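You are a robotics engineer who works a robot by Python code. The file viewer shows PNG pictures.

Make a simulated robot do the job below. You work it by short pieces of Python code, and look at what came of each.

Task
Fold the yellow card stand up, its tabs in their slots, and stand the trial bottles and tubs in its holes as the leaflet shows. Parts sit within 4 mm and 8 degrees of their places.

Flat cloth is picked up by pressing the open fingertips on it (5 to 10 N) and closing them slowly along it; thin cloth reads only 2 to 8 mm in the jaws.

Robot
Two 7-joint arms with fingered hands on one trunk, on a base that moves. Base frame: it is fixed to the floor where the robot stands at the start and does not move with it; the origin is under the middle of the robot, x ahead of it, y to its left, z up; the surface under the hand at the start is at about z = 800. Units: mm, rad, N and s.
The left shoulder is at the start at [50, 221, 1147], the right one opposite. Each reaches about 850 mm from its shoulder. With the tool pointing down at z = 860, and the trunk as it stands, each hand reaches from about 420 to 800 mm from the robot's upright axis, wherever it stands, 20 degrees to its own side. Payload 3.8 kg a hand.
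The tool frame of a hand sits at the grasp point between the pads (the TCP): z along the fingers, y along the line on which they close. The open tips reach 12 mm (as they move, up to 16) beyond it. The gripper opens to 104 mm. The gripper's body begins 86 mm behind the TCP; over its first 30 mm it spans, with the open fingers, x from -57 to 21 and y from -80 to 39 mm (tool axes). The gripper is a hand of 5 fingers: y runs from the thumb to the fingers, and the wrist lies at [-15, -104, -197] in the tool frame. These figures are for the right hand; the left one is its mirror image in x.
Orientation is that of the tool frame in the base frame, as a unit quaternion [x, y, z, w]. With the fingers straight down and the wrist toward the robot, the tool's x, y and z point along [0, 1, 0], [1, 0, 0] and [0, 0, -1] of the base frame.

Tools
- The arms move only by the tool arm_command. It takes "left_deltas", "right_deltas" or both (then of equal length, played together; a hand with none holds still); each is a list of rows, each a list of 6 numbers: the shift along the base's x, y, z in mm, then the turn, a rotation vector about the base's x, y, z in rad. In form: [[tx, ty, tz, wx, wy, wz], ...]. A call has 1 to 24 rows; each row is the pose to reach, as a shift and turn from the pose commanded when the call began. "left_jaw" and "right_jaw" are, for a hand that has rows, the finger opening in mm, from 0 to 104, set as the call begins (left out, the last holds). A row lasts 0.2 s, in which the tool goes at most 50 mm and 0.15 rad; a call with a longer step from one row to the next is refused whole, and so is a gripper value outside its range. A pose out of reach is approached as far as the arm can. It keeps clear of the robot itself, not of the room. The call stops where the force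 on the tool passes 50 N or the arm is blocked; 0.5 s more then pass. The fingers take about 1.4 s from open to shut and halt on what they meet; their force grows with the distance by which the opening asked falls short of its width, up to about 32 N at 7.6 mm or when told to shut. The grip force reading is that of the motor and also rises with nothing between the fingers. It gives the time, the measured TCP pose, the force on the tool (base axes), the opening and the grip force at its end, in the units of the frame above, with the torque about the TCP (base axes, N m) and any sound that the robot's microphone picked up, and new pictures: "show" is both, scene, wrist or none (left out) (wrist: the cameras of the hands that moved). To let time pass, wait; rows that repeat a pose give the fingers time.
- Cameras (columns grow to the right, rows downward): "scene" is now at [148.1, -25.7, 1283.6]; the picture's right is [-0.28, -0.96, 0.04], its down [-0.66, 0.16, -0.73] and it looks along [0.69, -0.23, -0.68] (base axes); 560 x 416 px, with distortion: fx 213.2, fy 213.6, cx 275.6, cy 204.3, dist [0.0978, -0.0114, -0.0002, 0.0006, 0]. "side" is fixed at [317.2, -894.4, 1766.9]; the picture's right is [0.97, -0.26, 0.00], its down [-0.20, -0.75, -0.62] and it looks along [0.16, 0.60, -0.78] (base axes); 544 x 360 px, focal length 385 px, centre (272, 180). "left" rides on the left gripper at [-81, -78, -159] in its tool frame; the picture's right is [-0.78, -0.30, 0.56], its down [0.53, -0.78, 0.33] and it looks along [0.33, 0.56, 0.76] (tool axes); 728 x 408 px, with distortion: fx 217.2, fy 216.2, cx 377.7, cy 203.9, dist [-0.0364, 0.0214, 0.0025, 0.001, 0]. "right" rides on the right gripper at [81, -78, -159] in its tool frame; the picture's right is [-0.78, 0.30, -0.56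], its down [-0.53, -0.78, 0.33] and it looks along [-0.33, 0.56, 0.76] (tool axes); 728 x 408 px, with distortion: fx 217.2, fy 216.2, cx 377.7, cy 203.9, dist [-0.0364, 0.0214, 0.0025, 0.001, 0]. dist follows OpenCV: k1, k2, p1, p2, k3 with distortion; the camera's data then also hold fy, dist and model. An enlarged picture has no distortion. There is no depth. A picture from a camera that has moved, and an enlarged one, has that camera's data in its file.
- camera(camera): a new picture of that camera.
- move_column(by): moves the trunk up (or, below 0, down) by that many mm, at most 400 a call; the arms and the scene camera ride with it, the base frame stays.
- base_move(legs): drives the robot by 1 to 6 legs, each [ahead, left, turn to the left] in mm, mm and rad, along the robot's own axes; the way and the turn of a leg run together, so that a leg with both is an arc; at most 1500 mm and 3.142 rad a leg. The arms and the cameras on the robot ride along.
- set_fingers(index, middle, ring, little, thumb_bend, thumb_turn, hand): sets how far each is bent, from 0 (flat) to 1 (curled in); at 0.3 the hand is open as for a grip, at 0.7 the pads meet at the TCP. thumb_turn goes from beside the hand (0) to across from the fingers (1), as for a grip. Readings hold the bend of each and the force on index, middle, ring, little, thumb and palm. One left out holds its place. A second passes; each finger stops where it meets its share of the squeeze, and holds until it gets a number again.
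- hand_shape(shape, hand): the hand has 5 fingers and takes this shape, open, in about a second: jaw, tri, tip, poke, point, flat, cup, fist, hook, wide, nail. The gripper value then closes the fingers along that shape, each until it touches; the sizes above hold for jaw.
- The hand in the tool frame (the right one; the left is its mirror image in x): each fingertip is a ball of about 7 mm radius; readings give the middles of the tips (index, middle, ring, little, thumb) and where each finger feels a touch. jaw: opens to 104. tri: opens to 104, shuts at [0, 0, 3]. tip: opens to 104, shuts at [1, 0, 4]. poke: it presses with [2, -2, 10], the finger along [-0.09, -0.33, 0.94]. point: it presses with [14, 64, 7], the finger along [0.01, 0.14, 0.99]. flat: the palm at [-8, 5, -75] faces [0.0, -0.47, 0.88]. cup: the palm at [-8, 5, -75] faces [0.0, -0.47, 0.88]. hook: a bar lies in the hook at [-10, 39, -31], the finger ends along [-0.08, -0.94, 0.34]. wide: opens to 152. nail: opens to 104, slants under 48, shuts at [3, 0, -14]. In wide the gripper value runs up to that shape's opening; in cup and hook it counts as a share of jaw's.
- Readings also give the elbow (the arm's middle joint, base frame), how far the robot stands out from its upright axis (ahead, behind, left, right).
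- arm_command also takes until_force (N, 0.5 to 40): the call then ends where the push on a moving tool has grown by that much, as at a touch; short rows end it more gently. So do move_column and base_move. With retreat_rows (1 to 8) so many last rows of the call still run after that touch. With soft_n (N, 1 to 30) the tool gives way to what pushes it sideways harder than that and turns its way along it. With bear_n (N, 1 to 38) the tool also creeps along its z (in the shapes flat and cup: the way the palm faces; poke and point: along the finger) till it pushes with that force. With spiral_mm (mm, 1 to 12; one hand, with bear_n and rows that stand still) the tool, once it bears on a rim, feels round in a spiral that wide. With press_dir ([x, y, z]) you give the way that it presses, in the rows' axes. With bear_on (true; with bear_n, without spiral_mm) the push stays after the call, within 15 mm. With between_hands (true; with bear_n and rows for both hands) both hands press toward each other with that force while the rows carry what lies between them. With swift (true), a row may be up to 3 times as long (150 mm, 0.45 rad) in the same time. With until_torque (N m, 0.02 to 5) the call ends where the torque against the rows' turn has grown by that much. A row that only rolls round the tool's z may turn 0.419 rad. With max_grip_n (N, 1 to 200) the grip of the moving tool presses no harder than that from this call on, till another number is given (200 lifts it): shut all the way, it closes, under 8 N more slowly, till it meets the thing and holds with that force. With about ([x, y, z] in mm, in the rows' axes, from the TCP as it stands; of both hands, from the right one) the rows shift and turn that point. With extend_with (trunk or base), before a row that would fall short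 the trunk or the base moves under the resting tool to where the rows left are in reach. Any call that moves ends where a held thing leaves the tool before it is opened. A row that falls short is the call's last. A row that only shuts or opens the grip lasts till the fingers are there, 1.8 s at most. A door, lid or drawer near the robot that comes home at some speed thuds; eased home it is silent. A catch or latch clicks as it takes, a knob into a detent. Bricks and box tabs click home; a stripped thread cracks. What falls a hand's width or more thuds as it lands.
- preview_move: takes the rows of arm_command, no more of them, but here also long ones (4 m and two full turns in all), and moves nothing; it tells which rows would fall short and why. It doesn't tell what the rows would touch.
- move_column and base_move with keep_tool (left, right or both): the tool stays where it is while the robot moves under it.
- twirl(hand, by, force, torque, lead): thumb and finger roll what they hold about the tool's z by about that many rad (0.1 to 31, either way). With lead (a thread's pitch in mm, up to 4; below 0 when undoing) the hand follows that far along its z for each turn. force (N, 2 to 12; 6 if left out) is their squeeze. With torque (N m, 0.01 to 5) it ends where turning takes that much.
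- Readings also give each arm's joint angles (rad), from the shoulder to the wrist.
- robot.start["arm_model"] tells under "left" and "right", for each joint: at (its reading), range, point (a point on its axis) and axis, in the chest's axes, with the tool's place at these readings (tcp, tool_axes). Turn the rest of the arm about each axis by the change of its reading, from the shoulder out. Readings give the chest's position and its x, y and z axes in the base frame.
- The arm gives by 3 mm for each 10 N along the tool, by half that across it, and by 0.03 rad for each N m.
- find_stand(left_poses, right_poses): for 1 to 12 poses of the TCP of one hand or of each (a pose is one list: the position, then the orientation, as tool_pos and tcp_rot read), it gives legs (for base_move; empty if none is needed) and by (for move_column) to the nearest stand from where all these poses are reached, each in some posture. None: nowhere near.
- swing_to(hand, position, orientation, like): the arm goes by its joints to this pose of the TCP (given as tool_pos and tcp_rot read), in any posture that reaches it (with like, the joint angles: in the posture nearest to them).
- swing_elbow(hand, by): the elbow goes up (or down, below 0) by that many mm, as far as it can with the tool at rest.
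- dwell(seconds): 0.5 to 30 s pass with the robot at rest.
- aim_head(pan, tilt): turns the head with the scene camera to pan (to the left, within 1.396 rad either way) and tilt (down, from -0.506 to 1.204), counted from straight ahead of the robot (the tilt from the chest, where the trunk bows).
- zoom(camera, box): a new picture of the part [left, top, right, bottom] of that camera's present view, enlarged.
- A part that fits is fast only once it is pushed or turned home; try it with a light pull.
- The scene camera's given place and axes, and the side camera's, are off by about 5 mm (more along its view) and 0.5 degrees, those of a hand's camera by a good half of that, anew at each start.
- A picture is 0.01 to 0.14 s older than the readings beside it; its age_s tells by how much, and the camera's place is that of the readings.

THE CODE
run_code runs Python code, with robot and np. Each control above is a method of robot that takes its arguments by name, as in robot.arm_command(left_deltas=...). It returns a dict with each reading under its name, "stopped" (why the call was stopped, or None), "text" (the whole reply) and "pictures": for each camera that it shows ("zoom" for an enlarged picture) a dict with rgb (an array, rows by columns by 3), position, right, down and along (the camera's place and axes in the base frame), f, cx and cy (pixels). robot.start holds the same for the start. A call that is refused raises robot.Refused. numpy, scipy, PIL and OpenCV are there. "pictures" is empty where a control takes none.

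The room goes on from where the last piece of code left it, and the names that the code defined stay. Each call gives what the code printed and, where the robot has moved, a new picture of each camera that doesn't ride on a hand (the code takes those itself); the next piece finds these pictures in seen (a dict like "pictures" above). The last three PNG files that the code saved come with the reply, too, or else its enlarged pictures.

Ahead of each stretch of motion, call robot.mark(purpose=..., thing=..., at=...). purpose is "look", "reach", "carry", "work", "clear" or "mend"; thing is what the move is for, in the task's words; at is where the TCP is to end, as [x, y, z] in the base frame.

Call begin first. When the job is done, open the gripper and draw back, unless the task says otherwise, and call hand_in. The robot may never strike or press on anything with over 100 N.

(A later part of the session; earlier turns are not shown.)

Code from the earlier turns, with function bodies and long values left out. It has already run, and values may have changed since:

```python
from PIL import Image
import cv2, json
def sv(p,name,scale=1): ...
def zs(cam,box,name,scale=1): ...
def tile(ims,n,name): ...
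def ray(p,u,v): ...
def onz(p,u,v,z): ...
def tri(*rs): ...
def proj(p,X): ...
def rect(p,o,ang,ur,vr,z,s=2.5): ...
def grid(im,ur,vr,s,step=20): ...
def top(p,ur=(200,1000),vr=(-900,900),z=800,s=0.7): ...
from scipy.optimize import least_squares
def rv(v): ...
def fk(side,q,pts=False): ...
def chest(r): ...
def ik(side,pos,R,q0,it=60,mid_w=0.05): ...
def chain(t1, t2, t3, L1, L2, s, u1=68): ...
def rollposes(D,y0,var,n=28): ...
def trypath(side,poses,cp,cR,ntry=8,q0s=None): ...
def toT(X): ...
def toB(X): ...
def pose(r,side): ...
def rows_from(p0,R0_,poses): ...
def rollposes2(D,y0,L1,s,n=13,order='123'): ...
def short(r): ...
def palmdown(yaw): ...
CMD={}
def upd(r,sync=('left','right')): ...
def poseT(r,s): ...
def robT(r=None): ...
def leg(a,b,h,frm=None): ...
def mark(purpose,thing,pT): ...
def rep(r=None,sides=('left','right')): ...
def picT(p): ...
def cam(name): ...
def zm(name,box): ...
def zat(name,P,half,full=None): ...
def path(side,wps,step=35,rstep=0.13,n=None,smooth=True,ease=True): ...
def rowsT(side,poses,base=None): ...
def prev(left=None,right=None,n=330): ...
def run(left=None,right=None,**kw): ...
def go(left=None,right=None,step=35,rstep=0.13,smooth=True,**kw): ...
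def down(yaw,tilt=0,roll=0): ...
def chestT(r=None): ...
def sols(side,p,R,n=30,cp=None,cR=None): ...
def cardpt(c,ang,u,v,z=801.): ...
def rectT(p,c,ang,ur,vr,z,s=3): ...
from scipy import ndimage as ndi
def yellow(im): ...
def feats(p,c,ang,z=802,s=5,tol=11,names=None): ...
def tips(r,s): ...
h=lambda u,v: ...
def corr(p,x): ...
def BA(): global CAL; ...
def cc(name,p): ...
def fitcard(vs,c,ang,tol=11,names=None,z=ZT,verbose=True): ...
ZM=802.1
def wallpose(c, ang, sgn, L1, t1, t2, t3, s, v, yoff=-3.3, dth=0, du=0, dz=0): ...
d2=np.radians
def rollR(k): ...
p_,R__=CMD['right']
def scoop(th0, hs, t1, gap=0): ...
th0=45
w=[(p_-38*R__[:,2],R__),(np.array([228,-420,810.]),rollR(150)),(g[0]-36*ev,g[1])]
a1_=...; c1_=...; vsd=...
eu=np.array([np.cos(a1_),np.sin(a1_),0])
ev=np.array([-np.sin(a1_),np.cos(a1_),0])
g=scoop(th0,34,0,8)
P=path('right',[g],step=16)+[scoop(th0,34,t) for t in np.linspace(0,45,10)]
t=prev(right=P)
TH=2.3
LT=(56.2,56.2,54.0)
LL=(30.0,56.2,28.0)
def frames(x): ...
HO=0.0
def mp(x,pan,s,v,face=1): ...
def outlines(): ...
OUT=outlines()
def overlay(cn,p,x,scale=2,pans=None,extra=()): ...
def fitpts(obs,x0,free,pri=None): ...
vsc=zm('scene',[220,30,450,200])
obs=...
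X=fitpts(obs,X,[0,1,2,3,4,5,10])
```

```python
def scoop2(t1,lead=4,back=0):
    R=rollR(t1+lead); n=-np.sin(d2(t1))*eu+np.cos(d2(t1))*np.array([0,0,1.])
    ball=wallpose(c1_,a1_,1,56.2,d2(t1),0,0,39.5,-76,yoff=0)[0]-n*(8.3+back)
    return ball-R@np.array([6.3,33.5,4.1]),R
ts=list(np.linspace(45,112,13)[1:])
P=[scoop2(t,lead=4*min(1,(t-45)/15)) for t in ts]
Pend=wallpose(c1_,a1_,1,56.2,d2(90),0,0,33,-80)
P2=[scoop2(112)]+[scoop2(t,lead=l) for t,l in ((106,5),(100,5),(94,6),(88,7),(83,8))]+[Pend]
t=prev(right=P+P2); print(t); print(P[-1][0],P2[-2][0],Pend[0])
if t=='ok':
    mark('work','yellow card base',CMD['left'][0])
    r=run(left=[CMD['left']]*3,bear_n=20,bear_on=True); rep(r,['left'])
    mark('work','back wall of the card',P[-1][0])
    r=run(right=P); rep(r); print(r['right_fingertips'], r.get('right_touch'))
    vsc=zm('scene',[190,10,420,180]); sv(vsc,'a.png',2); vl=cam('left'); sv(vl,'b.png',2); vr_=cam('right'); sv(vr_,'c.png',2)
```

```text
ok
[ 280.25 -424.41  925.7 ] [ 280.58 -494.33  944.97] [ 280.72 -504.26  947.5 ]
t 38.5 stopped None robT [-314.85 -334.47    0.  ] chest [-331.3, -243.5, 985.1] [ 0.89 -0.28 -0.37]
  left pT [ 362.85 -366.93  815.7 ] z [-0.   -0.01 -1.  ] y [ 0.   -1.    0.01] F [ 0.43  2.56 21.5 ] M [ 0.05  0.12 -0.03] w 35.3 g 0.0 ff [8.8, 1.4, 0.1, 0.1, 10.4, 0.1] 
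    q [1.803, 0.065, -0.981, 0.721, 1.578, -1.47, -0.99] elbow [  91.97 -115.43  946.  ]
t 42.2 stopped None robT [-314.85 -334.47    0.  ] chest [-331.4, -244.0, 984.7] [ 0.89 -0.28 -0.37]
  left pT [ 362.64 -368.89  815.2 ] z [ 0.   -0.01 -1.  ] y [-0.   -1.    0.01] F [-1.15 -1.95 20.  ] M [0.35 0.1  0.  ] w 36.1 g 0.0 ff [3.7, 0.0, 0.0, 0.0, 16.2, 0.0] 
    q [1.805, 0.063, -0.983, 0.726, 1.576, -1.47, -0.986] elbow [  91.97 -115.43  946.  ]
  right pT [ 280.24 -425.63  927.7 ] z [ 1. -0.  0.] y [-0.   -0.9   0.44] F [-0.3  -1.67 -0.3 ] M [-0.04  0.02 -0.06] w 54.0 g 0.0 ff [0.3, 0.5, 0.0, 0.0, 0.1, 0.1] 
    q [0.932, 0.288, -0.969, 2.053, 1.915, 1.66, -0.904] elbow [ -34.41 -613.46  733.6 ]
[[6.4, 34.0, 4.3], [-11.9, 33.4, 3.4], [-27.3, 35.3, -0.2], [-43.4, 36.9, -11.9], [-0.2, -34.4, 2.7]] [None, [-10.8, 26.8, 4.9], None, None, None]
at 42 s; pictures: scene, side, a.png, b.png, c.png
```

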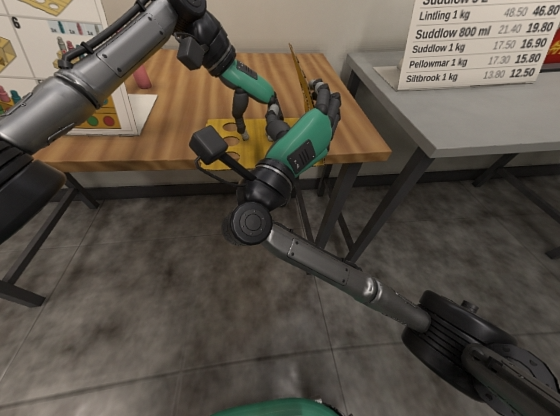

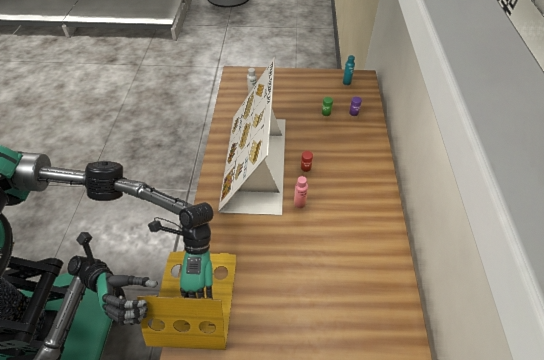

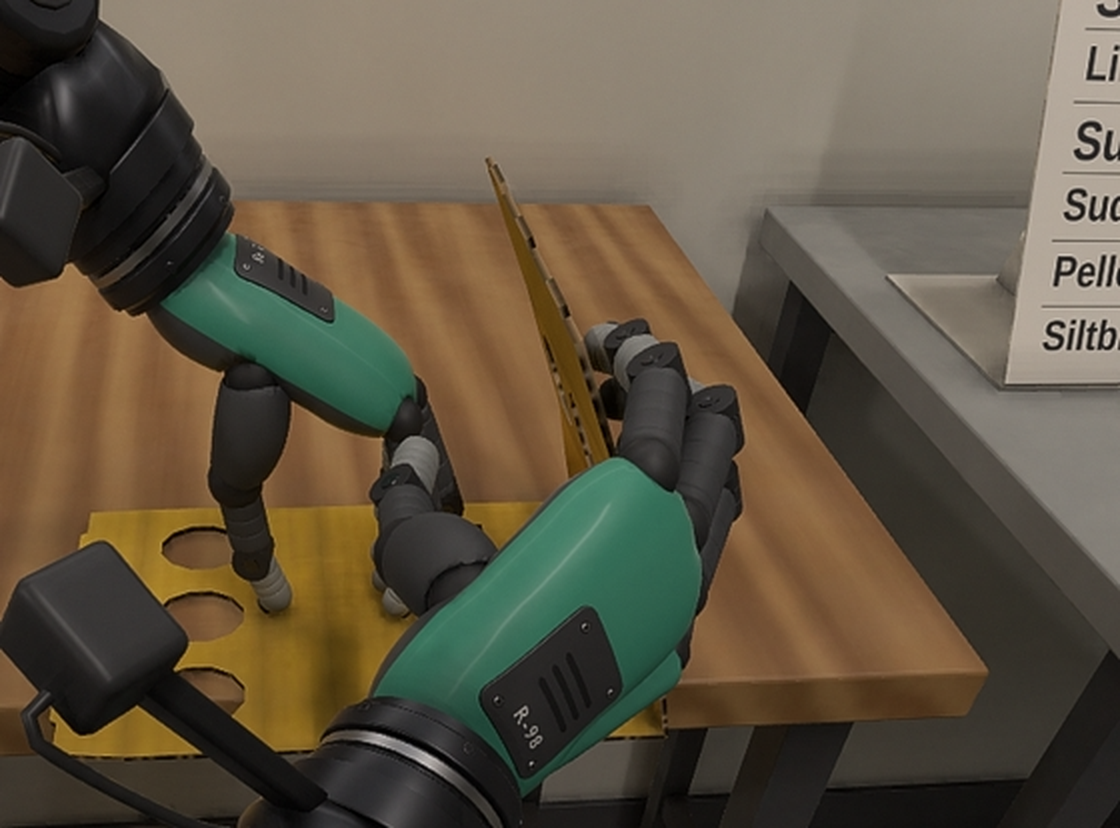

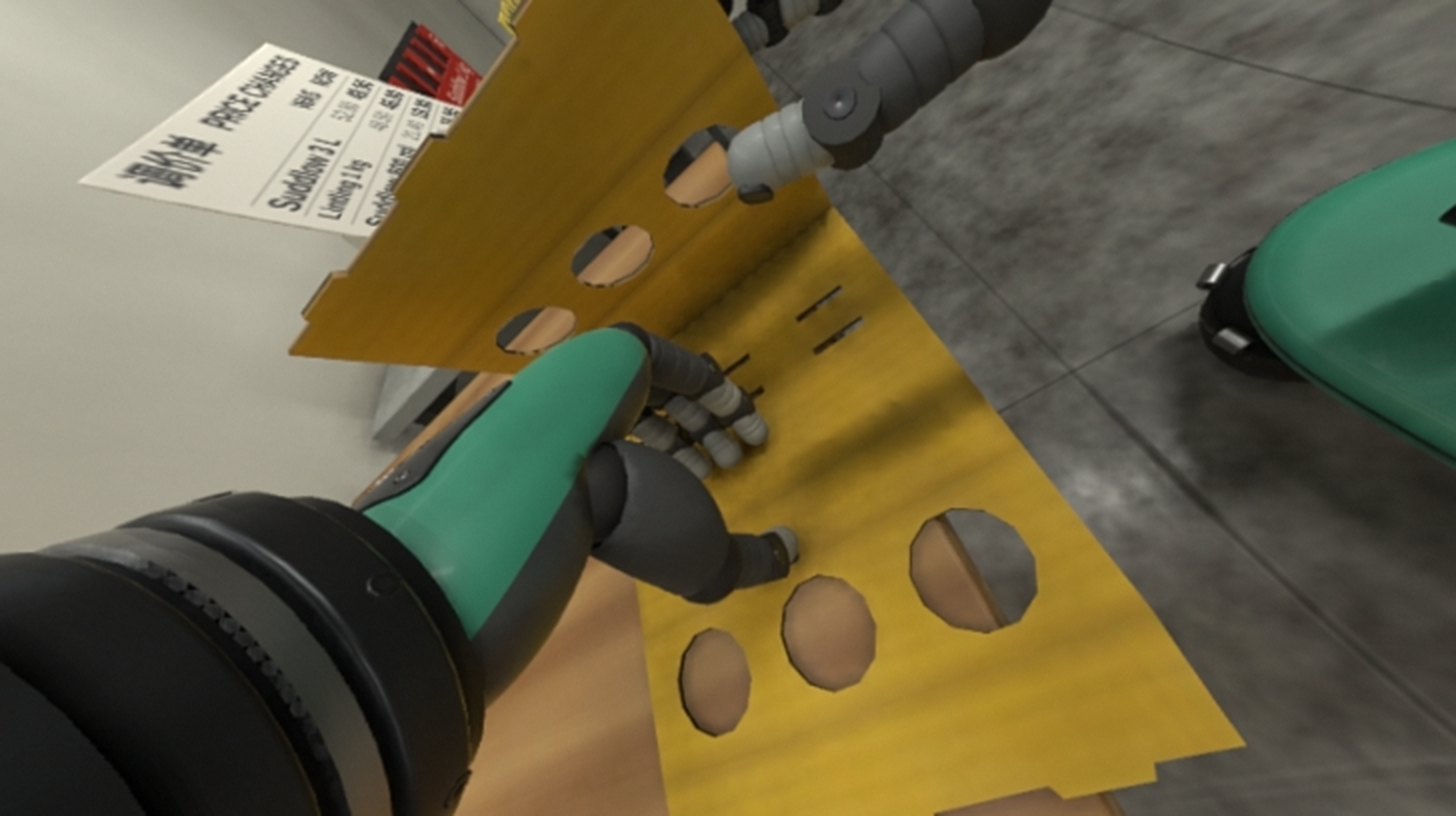

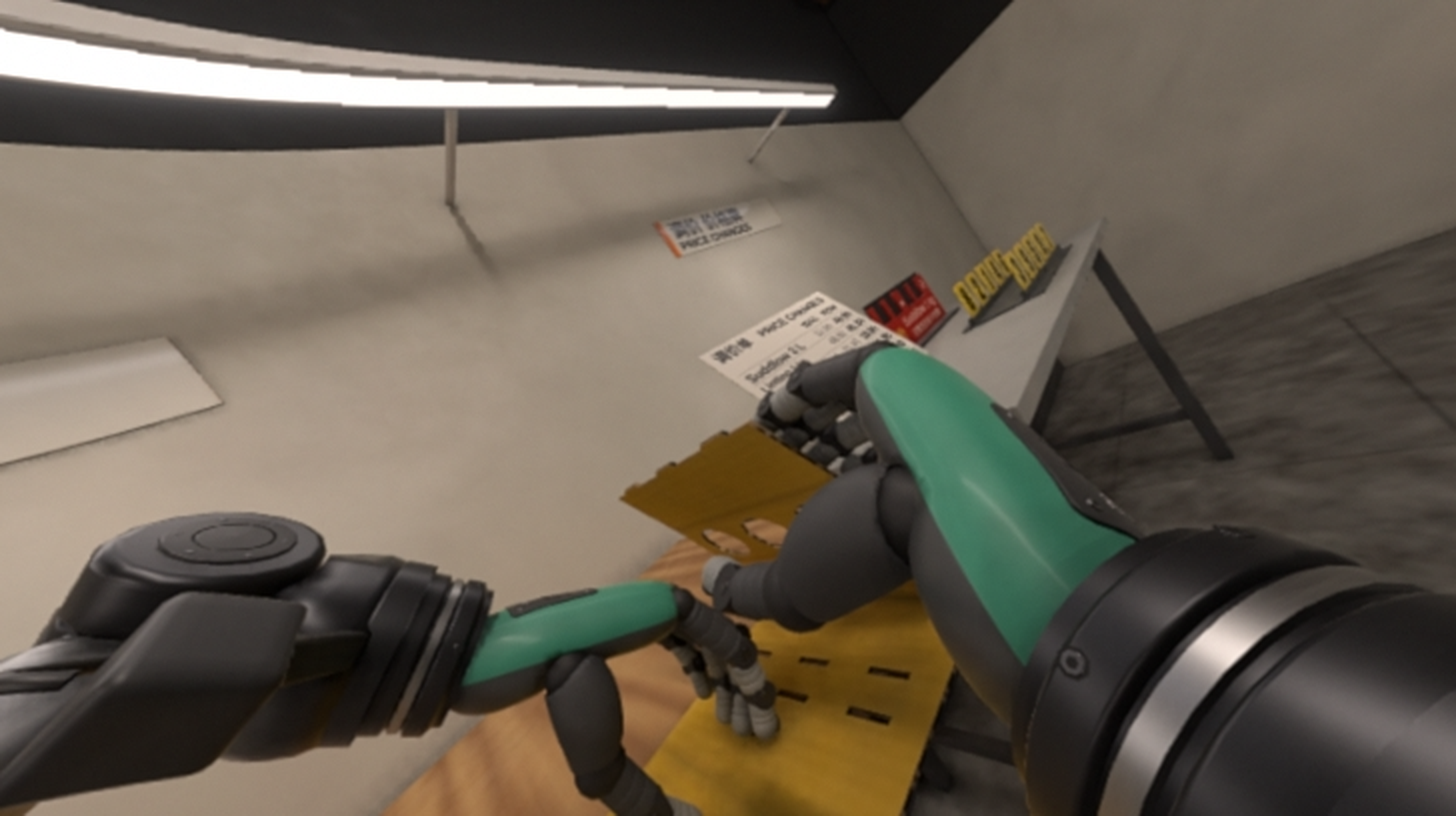

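```python
from matplotlib.path import Path as MPath
def hitcard(F,ev_,o,Xs,skip=None,margin=3.0):
    # distance along the rays o->Xs (1 = at Xs) of the nearest card panel
    best=np.full(len(Xs),np.inf); D=Xs-o
    for pan,polys in OUT.items():
        if pan==skip: continue
        po,d,n=F[pan]; t=((po-o)@n)/(D@n+1e-9); Hh=o+t[:,None]*D-po; sv_=np.c_[Hh@d,Hh@ev_]
        ins=MPath(polys[0]).contains_points(sv_)
        for pl in polys[1:]: ins&=~MPath(pl).contains_points(sv_)
        best=np.where(ins&(t>0)&(t<best),t,best)
    return best
def samples():
    S_={}
    for pan,polys in OUT.items():
        L=[]
        for k,poly in enumerate(polys):
            P=np.array(poly+[poly[0]],float)
            for a,b in zip(P[:-1],P[1:]):
                l=np.linalg.norm(b-a)
                if l<4.9: continue
                tv=(b-a)/l; nin=np.array([-tv[1],tv[0]])*(1 if k==0 else -1)
                m=max(1,int(l/8))
                for f in (np.arange(m)+0.5)/m: L.append(np.r_[a+(b-a)*f,nin,tv])
        S_[pan]=np.array(L)
    return S_
SAMP=samples()
def autofit(vs,x0,free,rng_mm=(5,3,2,1.5),pri=None,pans=None,verbose=True,extra=None):
    x=np.array(x0,float); x00=x.copy(); Ys=[ndi.gaussian_filter(yellow(p['rgb']),0.7) for cn,p in vs]; Q=[cc(cn,p) for cn,p in vs]
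    pri=np.array(pri if pri is not None else [30]*len(free),float)
    for rg in rng_mm:
        F,ev_=frames(x); M=[]
        for vi,(q,Y) in enumerate(zip(Q,Ys)):
            Hh,W=Y.shape
            for pan,S_ in SAMP.items():
                if pans and pan not in pans: continue
                o,d,n=F[pan]; face=1 if (q['position']-o)@n>0 else -1
                f3=lambda s: o+s[:,:1]*d+s[:,1:2]*ev_+face*TH/2*n
                X0=f3(S_[:,:2]); vd=X0-q['position']; dist=np.linalg.norm(vd,axis=1)
                ok=(np.abs(vd@n)/dist>0.12)&(vd@q['along']>20)
                ok&=hitcard(F,ev_,q['position'],X0,skip=pan)>0.99
                Xo=f3(S_[:,:2]-2.0*S_[:,2:4]); ok&=~np.isfinite(hitcard(F,ev_,q['position'],Xo))
                u0=proj(q,X0); ut=proj(q,f3(S_[:,:2]+S_[:,4:6]))-u0; ui=proj(q,f3(S_[:,:2]+S_[:,2:4]))-u0
                nn=np.c_[-ut[:,1],ut[:,0]]; nn/=np.linalg.norm(nn,axis=1)[:,None]+1e-9; nn*=np.sign((nn*ui).sum(1))[:,None]
                ok&=(u0[:,0]>4)&(u0[:,0]<W-4)&(u0[:,1]>4)&(u0[:,1]<Hh-4)
                for i in np.where(ok)[0]:
                    pxmm=q['f']/dist[i]; k=max(2.5,rg*pxmm); ts=np.arange(-k-1.5,k+1.51,0.25); pts=u0[i]+ts[:,None]*nn[i]
                    y=ndi.map_coordinates(Y,[pts[:,1],pts[:,0]],order=1,mode='nearest'); g=y[12:]-y[:-12]; j=np.argmax(g)
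                    if g[j]>0.075 and y[j+12]>0.235 and 0<j<len(g)-1:
                        M.append((vi,pan,S_[i,0],S_[i,1],face,pts[j+6],nn[i],pxmm))
        groups={}
        for m in M: groups.setdefault((m[0],m[1]),[]).append(m)
        G_={k:(np.array([m[2] for m in v])[:,None],np.array([m[3] for m in v])[:,None],v[0][4],np.array([m[5] for m in v]),np.array([m[6] for m in v]),np.array([m[7] for m in v])) for k,v in groups.items()}
        def res(y,det=False):
            xx=x.copy();xx[free]=y[:len(free)];F,ev_=frames(xx);out={}
            for (vi,pan),(s,v,face,uv,nn,pxmm) in G_.items():
                o,d,n=F[pan]; sh=y[len(free)+2*vi:][:2]
                out[(vs[vi][0],vi,pan)]=(((proj(Q[vi],o+s*d+v*ev_+face*TH/2*n)-uv)/pxmm[:,None]+sh)*nn).sum(1)
            if det: return out
            return np.r_[np.concatenate(list(out.values()))/0.5,(y[:len(free)]-x00[free])/pri,y[len(free):]/0.25,extra(xx) if extra else []]
        s=least_squares(res,np.r_[x[free],np.zeros(2*len(vs))],loss='soft_l1'); x[free]=s.x[:len(free)]
    if verbose:
        print({f'{k[0]}:{k[2]}':(len(v),round(float(np.median(np.abs(v))),2)) for k,v in res(s.x,True).items()},'shifts',s.x[len(free):]); print('fit',x)
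    return x
def flatpri(xx):
    # the base's low end stays on the table, the low flap lies flat
    return [(xx[9]-68*np.sin(d2(xx[10])))/0.1,(xx[6]-xx[10])/0.3]
X=np.array([c1_[0],c1_[1],np.degrees(a1_),104,8,4,1,0,0,1,1,0.])
vsd=zm('side',[120,250,280,358]); vl=cam('left');vr_=cam('right')
VS=[('scene',vsc),('side',vsd),('left',vl),('right',vr_)]
X=autofit(VS,X,[0,1,2,3,4,5,6,9,10],extra=flatpri,rng_mm=(7,5,3,2))
Image.fromarray(overlay('side',vsd,X)).save('a.png'); Image.fromarray(overlay('left',vl,X)).save('b.png')
```

```text
Traceback (most recent call last):
  File "code37", line 2, in <module>
    from matplotlib.path import Path as MPath
ModuleNotFoundError: No module named 'matplotlib'
at 42 s; pictures: none, as the robot has not moved
```

```python
def inpoly(poly,P):
    A_=np.array(poly,float);B_=np.roll(A_,-1,0); x=P[:,:1];y=P[:,1:2]
    c=((A_[:,1]>y)!=(B_[:,1]>y))&(x<(B_[:,0]-A_[:,0])*(y-A_[:,1])/(B_[:,1]-A_[:,1]+1e-12)+A_[:,0])
    return c.sum(1)%2==1
def hitcard(F,ev_,o,Xs,skip=None,margin=3.0):
    best=np.full(len(Xs),np.inf); D=Xs-o
    for pan,polys in OUT.items():
        if pan==skip: continue
        po,d,n=F[pan]; t=((po-o)@n)/(D@n+1e-9); Hh=o+t[:,None]*D-po; sv_=np.c_[Hh@d,Hh@ev_]
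        ins=inpoly(polys[0],sv_)
        for pl in polys[1:]: ins&=~inpoly(pl,sv_)
        best=np.where(ins&(t>0)&(t<best),t,best)
    return best
def samples():
    S_={}
    for pan,polys in OUT.items():
        L=[]
        for k,poly in enumerate(polys):
            P=np.array(poly+[poly[0]],float)
            for a,b in zip(P[:-1],P[1:]):
                l=np.linalg.norm(b-a)
                if l<4.9: continue
                tv=(b-a)/l; nin=np.array([-tv[1],tv[0]])*(1 if k==0 else -1)
                m=max(1,int(l/8))
                for f in (np.arange(m)+0.5)/m: L.append(np.r_[a+(b-a)*f,nin,tv])
        S_[pan]=np.array(L)
    return S_
SAMP=samples()
def autofit(vs,x0,free,rng_mm=(5,3,2,1.5),pri=None,pans=None,verbose=True,extra=None):
    x=np.array(x0,float); x00=x.copy(); Ys=[ndi.gaussian_filter(yellow(p['rgb']),0.7) for cn,p in vs]; Q=[cc(cn,p) for cn,p in vs]
    pri=np.array(pri if pri is not None else [30]*len(free),float)
    for rg in rng_mm:
        F,ev_=frames(x); M=[]
        for vi,(q,Y) in enumerate(zip(Q,Ys)):
            Hh,W=Y.shape
            for pan,S_ in SAMP.items():
                if pans and pan not in pans: continue
                o,d,n=F[pan]; face=1 if (q['position']-o)@n>0 else -1
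                f3=lambda s: o+s[:,:1]*d+s[:,1:2]*ev_+face*TH/2*n
                X0=f3(S_[:,:2]); vd=X0-q['position']; dist=np.linalg.norm(vd,axis=1)
                ok=(np.abs(vd@n)/dist>0.12)&(vd@q['along']>20)
                ok&=hitcard(F,ev_,q['position'],X0,skip=pan)>0.99
                Xo=f3(S_[:,:2]-2.0*S_[:,2:4]); ok&=~np.isfinite(hitcard(F,ev_,q['position'],Xo,skip=pan))
                u0=proj(q,X0); ut=proj(q,f3(S_[:,:2]+S_[:,4:6]))-u0; ui=proj(q,f3(S_[:,:2]+S_[:,2:4]))-u0
                nn=np.c_[-ut[:,1],ut[:,0]]; nn/=np.linalg.norm(nn,axis=1)[:,None]+1e-9; nn*=np.sign((nn*ui).sum(1))[:,None]
                ok&=(u0[:,0]>4)&(u0[:,0]<W-4)&(u0[:,1]>4)&(u0[:,1]<Hh-4)
                for i in np.where(ok)[0]:
                    pxmm=q['f']/dist[i]; k=max(2.5,rg*pxmm); ts=np.arange(-k-1.5,k+1.51,0.25); pts=u0[i]+ts[:,None]*nn[i]
                    y=ndi.map_coordinates(Y,[pts[:,1],pts[:,0]],order=1,mode='nearest'); g=y[12:]-y[:-12]; j=np.argmax(g)
                    if g[j]>0.075 and y[j+12]>0.22 and 0<j<len(g)-1:
                        M.append((vi,pan,S_[i,0],S_[i,1],face,pts[j+6],nn[i],pxmm))
        groups={}
        for m in M: groups.setdefault((m[0],m[1]),[]).append(m)
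        G_={k:(np.array([m[2] for m in v])[:,None],np.array([m[3] for m in v])[:,None],v[0][4],np.array([m[5] for m in v]),np.array([m[6] for m in v]),np.array([m[7] for m in v])) for k,v in groups.items()}
        def res(y,det=False):
            xx=x.copy();xx[free]=y[:len(free)];F,ev_=frames(xx);out={}
            for (vi,pan),(s,v,face,uv,nn,pxmm) in G_.items():
                o,d,n=F[pan]; sh=y[len(free)+2*vi:][:2]
                out[(vs[vi][0],vi,pan)]=(((proj(Q[vi],o+s*d+v*ev_+face*TH/2*n)-uv)/pxmm[:,None]+sh)*nn).sum(1)
            if det: return out
            return np.r_[np.concatenate(list(out.values()))/0.5,(y[:len(free)]-x00[free])/pri,y[len(free):]/0.25,extra(xx) if extra else []]
        s=least_squares(res,np.r_[x[free],np.zeros(2*len(vs))],loss='soft_l1'); x[free]=s.x[:len(free)]
    if verbose:
        print({f'{k[0]}:{k[2]}':(len(v),round(float(np.median(np.abs(v))),2)) for k,v in res(s.x,True).items()},'shifts',s.x[len(free):]); print('fit',x)
    return x
def flatpri(xx):
    return [(xx[9]-68*np.sin(d2(xx[10])))/0.1,(xx[6]-xx[10])/0.3]
X=np.array([c1_[0],c1_[1],np.degrees(a1_),104,8,4,1,0,0,1,1,0.])
vsd=zm('side',[120,250,280,358]); vl=cam('left');vr_=cam('right')
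VS=[('scene',vsc),('side',vsd),('left',vl),('right',vr_)]
X=autofit(VS,X,[0,1,2,3,4,5,6,9,10],extra=flatpri,rng_mm=(7,5,3,2))
Image.fromarray(overlay('side',vsd,X)).save('a.png'); Image.fromarray(overlay('left',vl,X)).save('b.png')
```

```text
{'scene:B': (1, 0.15), 'scene:T1': (2, 0.52), 'scene:L1': (2, 0.37), 'scene:L2': (12, 0.61), 'scene:L3': (4, 0.63), 'side:B': (26, 0.16), 'side:T1': (7, 0.31), 'side:T2': (5, 0.44), 'side:T3': (1, 0.94), 'side:L2': (9, 0.21), 'side:L3': (2, 0.38), 'left:B': (11, 0.47), 'left:T1': (4, 0.83), 'left:T2': (35, 0.47), 'left:T3': (19, 0.51), 'left:L1': (2, 0.6), 'left:L2': (20, 1.04), 'left:L3': (1, 1.42), 'right:B': (4, 1.88), 'right:T2': (14, 0.16), 'right:T3': (19, 0.57)} shifts [ 0.03  0.4   0.1  -0.56 -0.5  -0.93 -4.33  0.24]
fit [ 360.31 -432.86  -89.85  105.92    5.91    4.89   -1.33    0.      0.     -1.67   -1.01    0.  ]
at 42 s; pictures: a.png, b.png
```

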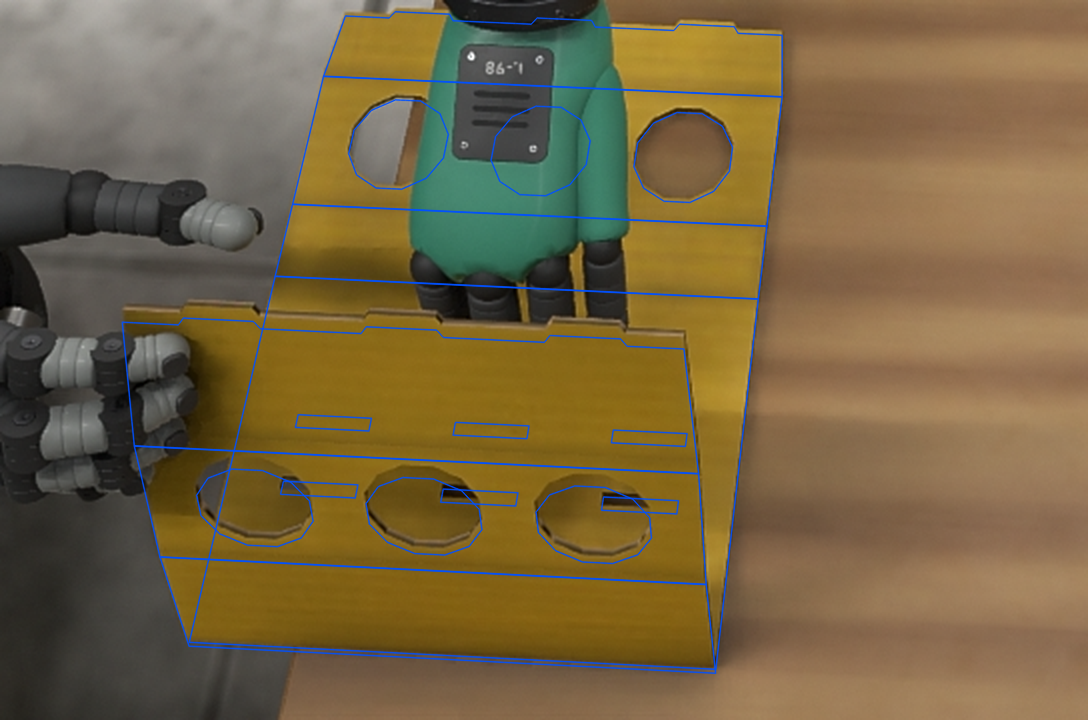

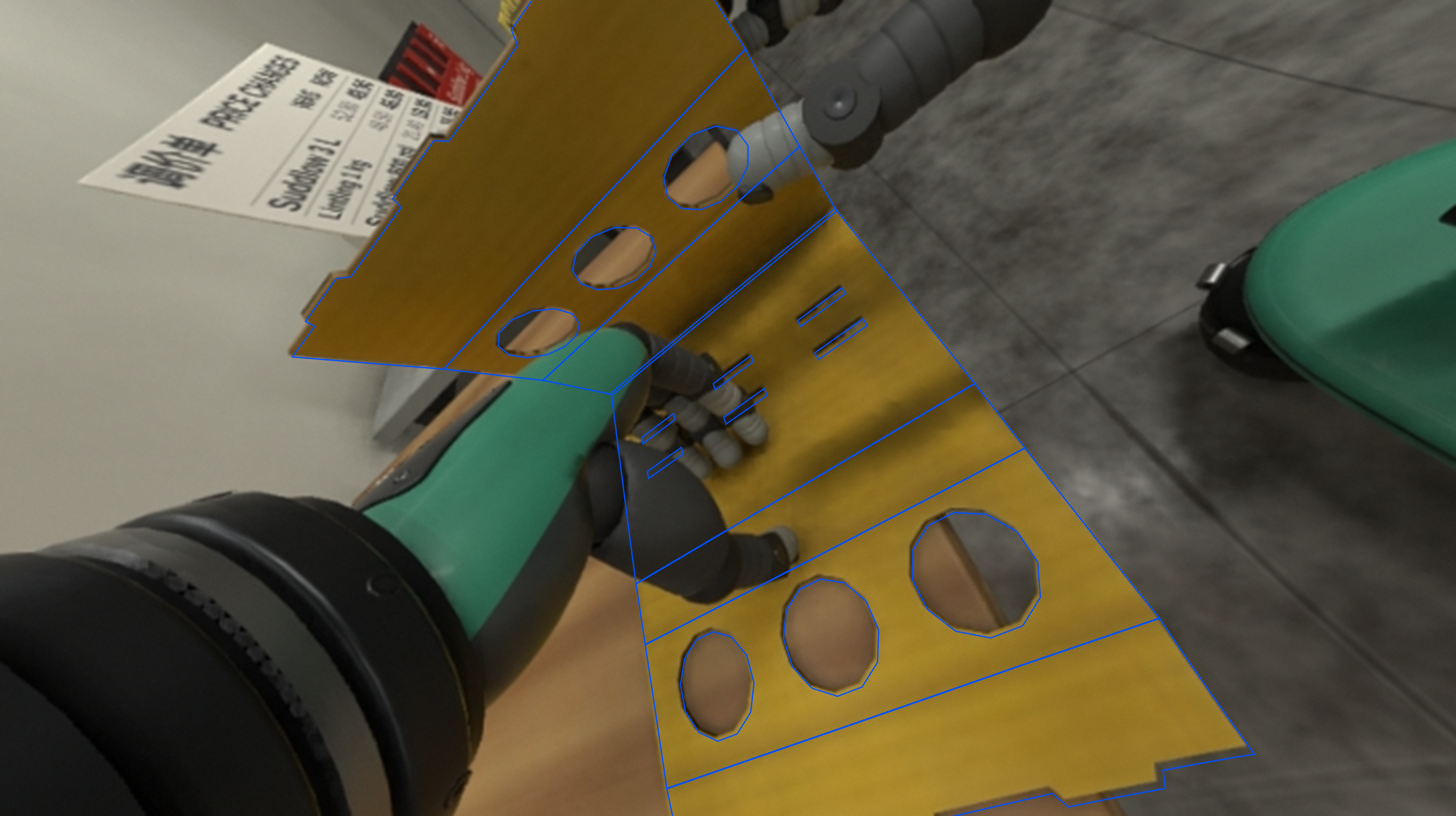

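```python
Pend=wallpose(c1_,a1_,1,56.2,d2(90),0,0,33,-80)
P2=[scoop2(t,lead=l) for t,l in ((107,5),(101,5),(95,6),(89,7),(84,8))]+[Pend]
mark('work','back wall of the card',Pend[0])
r=run(right=P2); rep(r); print(r['right_fingertips'], r.get('right_touch'))
vsc=zm('scene',[190,10,420,180]); vsd=zm('side',[120,250,280,358]); vl=cam('left');vr_=zm('right',[260,170,520,400])
VS=[('scene',vsc),('side',vsd),('left',vl),('right',vr_)]
sv(vsc,'a.png',2); sv(vsd,'b.png',2); sv(vr_,'c.png',2)
```

```text
t 44.0 stopped None robT [-314.76 -334.43    0.  ] chest [-331.0, -243.9, 984.7] [ 0.89 -0.28 -0.37]
  left pT [ 362.67 -368.99  814.7 ] z [ 0.   -0.01 -1.  ] y [-0.   -1.    0.01] F [-0.65 -2.52 17.9 ] M [ 0.01  0.13 -0.07] w 37.7 g 0.0 ff [9.4, 0.1, 0.0, 0.1, 9.1, 0.0] 
    q [1.803, 0.063, -0.983, 0.724, 1.578, -1.47, -0.988] elbow [  91.97 -115.43  946.  ]
  right pT [ 278.28 -505.34  949.2 ] z [1.   0.   0.01] y [ 0. -1.  0.] F [ 0.15 -1.42 -0.4 ] M [ 0.01 -0.04 -0.03] w 54.0 g 0.0 ff [0.5, 0.0, 0.1, 0.0, 0.0, 0.0] 
    q [0.836, 0.279, -0.675, 2.243, 2.161, 1.686, -0.761] elbow [ -51.24 -617.35  722.7 ]
[[6.4, 34.0, 4.3], [-11.9, 33.4, 3.4], [-27.3, 35.3, -0.2], [-43.4, 36.9, -11.9], [-0.2, -34.4, 2.7]] [[6.7, 27.2, 4.2], None, None, None, None]
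at 44 s; pictures: scene, side, a.png, b.png, c.png
```

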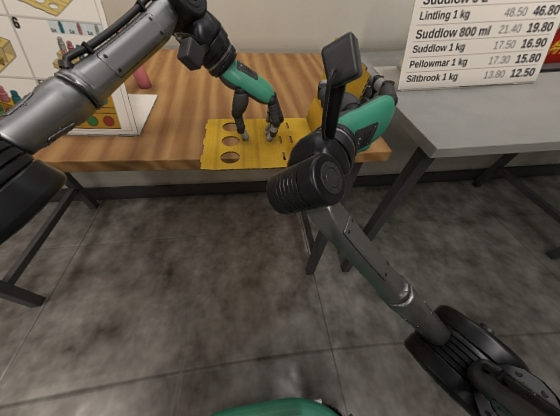

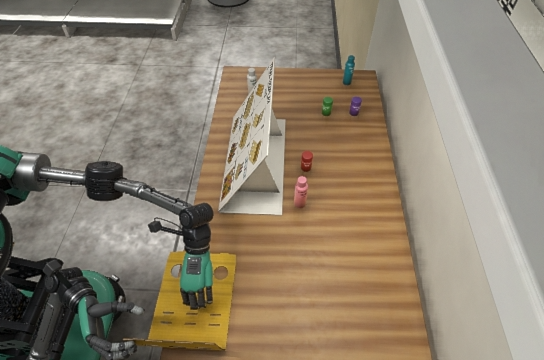

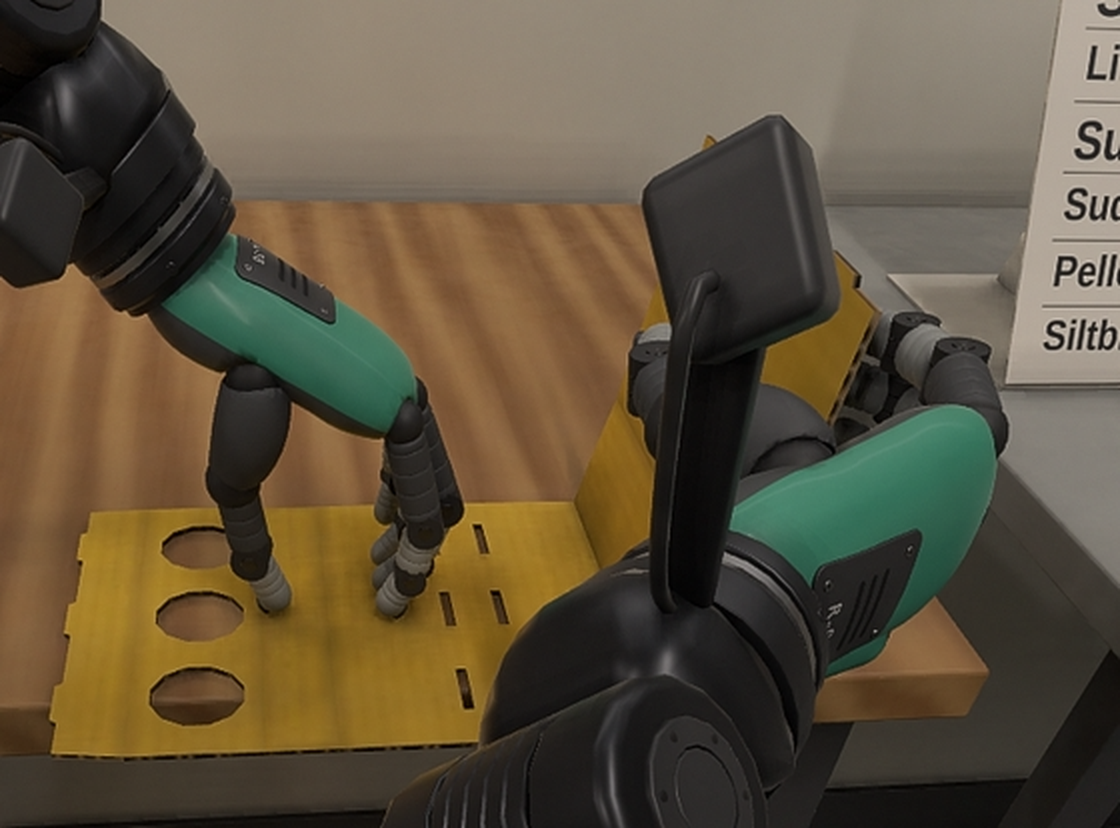

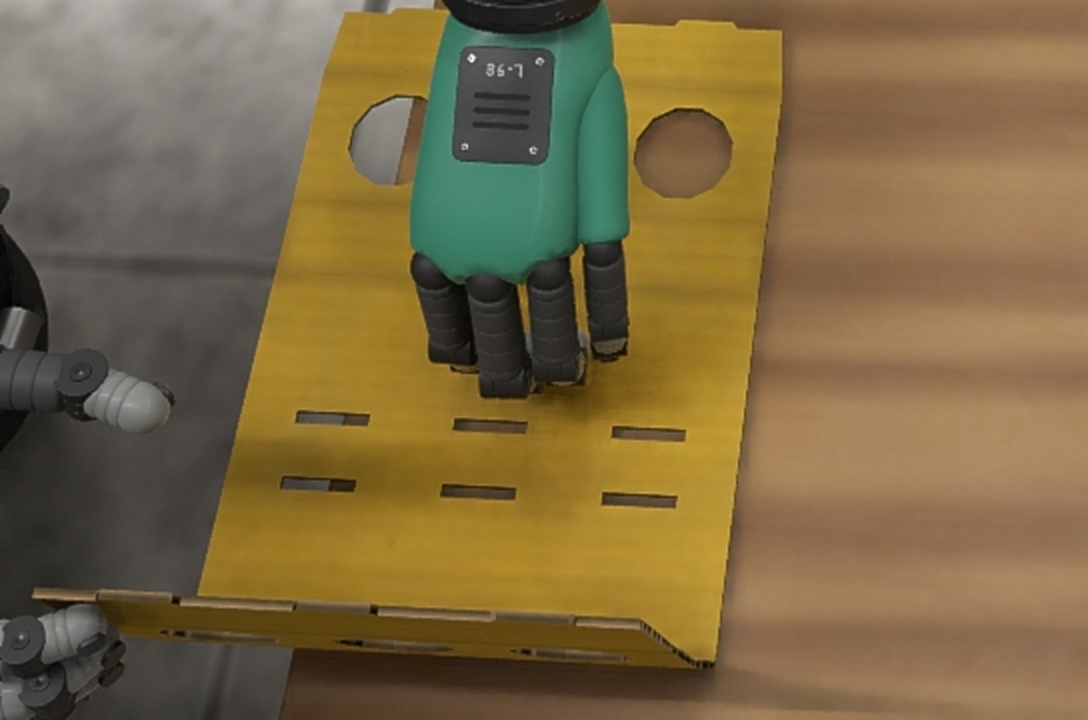

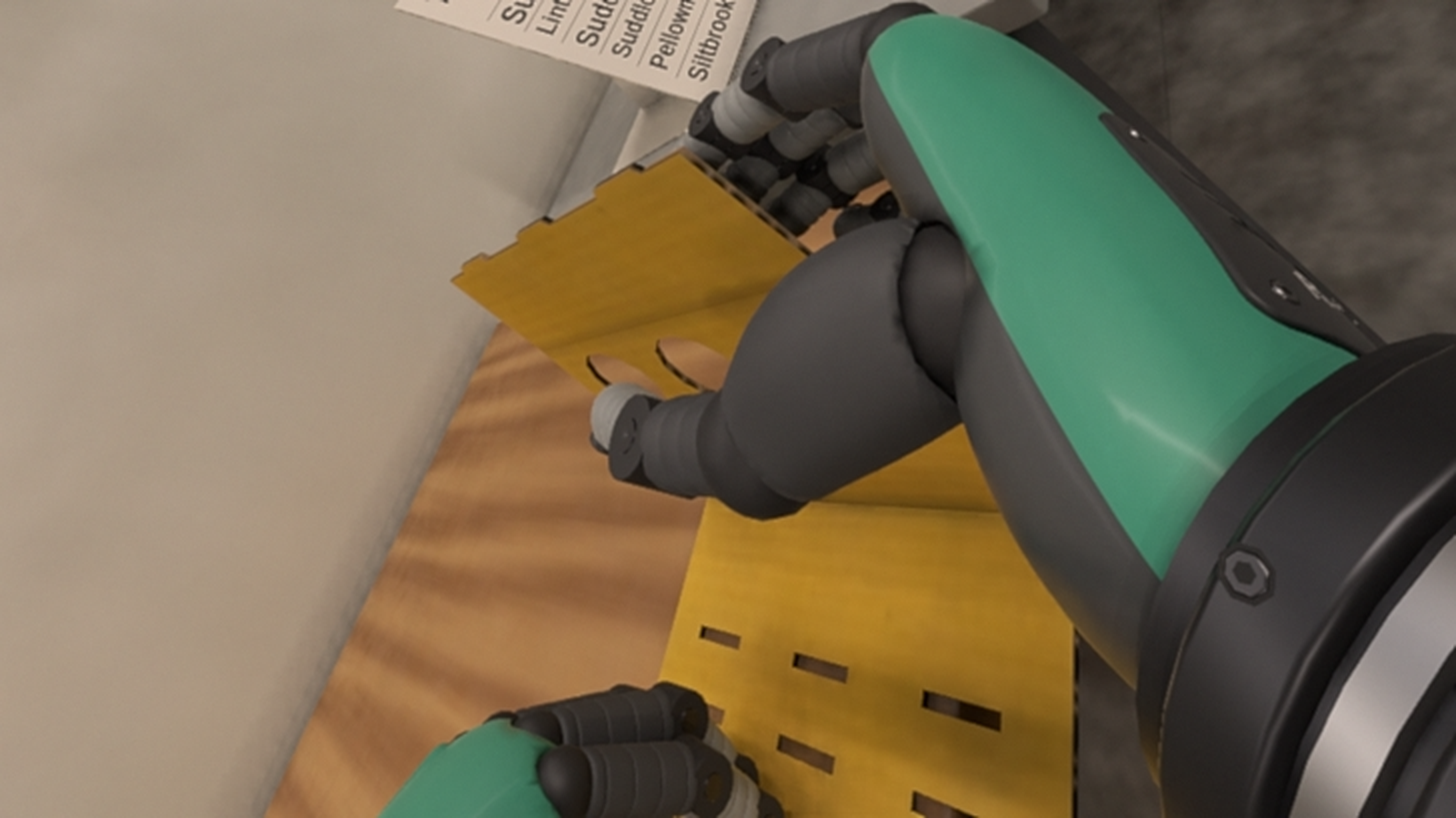

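```python
def flat0(xx): return []
X0=np.array([c1_[0],c1_[1],np.degrees(a1_),75,4,2,0,0,0,0,0,0.])
vl2=zm('left',[240,0,560,260])
VS=[('scene',vsc),('side',vsd),('left',vl2),('left',vl),('right',vr_)]
for HO in (0,1.15,-1.15):
    X=autofit(VS,X0,[0,1,2,3,4,5],rng_mm=(7,5,3,2))
HO=0
X=autofit(VS,X0,[0,1,2,3,4,5],rng_mm=(7,5,3,2))
TR=tips(r,'right')
Image.fromarray(overlay('side',vsd,X,extra=TR)).save('a.png'); Image.fromarray(overlay('left',vl2,X,extra=TR)).save('b.png'); Image.fromarray(overlay('right',vr_,X,extra=np.vstack([TR,tips(r,'left')]))).save('c.png')
```

```text
{'scene:B': (9, 0.47), 'scene:T1': (7, 0.28), 'scene:T2': (2, 1.5), 'scene:T3': (1, 1.06), 'scene:L1': (2, 0.65), 'scene:L2': (16, 1.07), 'scene:L3': (5, 0.43), 'side:B': (15, 0.24), 'side:L2': (8, 0.4), 'left:B': (5, 0.86), 'left:T1': (1, 0.67), 'left:T2': (21, 0.66), 'left:T3': (9, 0.45), 'left:L1': (2, 0.29), 'left:L2': (17, 0.53), 'right:B': (2, 1.08), 'right:T2': (14, 0.51), 'right:T3': (3, 0.33)} shifts [-0.9   0.76  0.06  1.24  0.55  0.13  0.5  -0.33 -0.78  1.28]
fit [ 359.99 -431.87  -89.91   74.89    3.1     2.79    0.      0.      0.      0.      0.      0.  ]
{'scene:B': (3, 0.49), 'scene:T1': (7, 0.58), 'scene:T2': (2, 1.35), 'scene:L1': (3, 0.5), 'scene:L2': (17, 1.55), 'scene:L3': (7, 0.98), 'side:B': (14, 0.2), 'side:L2': (6, 0.2), 'side:L3': (2, 0.48), 'left:B': (4, 0.63), 'left:T1': (1, 1.1), 'left:T2': (25, 0.33), 'left:T3': (6, 0.35), 'left:L2': (18, 0.62), 'left:L1': (2, 0.54), 'left:L3': (1, 0.88), 'right:B': (2, 0.63), 'right:T2': (15, 0.45), 'right:T3': (4, 0.55)} shifts [-0.79  1.02 -0.05  0.72  1.28  0.36  1.14 -0.07 -0.15  1.65]
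fit [ 360.3  -432.41  -89.95   76.59    1.62    2.2     0.      0.      0.      0.      0.      0.  ]
{'scene:B': (10, 0.89), 'scene:T1': (6, 0.31), 'scene:T2': (2, 1.52), 'scene:L1': (2, 0.37), 'scene:L2': (16, 1.14), 'scene:L3': (5, 0.71), 'side:B': (13, 0.3), 'side:T3': (4, 0.15), 'side:L2': (7, 0.25), 'side:L3': (1, 0.18), 'left:B': (5, 1.23), 'left:T1': (2, 0.89), 'left:T2': (20, 1.01), 'left:T3': (11, 0.15), 'left:L1': (2, 0.29), 'left:L2': (18, 0.49), 'left:L3': (1, 0.46), 'right:B': (3, 0.18), 'right:T2': (14, 0.45), 'right:T3': (8, 0.63)} shifts [-0.33  0.85  0.42  1.05 -0.54 -0.25 -0.1  -0.9  -1.24  0.15]
fit [ 359.42 -431.82  -90.05   74.9     3.15    4.62    0.      0.      0.      0.      0.      0.  ]
{'scene:B': (9, 0.47), 'scene:T1': (7, 0.28), 'scene:T2': (2, 1.5), 'scene:T3': (1, 1.06), 'scene:L1': (2, 0.65), 'scene:L2': (16, 1.07), 'scene:L3': (5, 0.43), 'side:B': (15, 0.24), 'side:L2': (8, 0.4), 'left:B': (5, 0.86), 'left:T1': (1, 0.67), 'left:T2': (21, 0.66), 'left:T3': (9, 0.45), 'left:L1': (2, 0.29), 'left:L2': (17, 0.53), 'right:B': (2, 1.08), 'right:T2': (14, 0.51), 'right:T3': (3, 0.33)} shifts [-0.9   0.76  0.06  1.24  0.55  0.13  0.5  -0.33 -0.78  1.28]
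fit [ 359.99 -431.87  -89.91   74.89    3.1     2.79    0.      0.      0.      0.      0.      0.  ]
at 44 s; pictures: a.png, b.png, c.png
```

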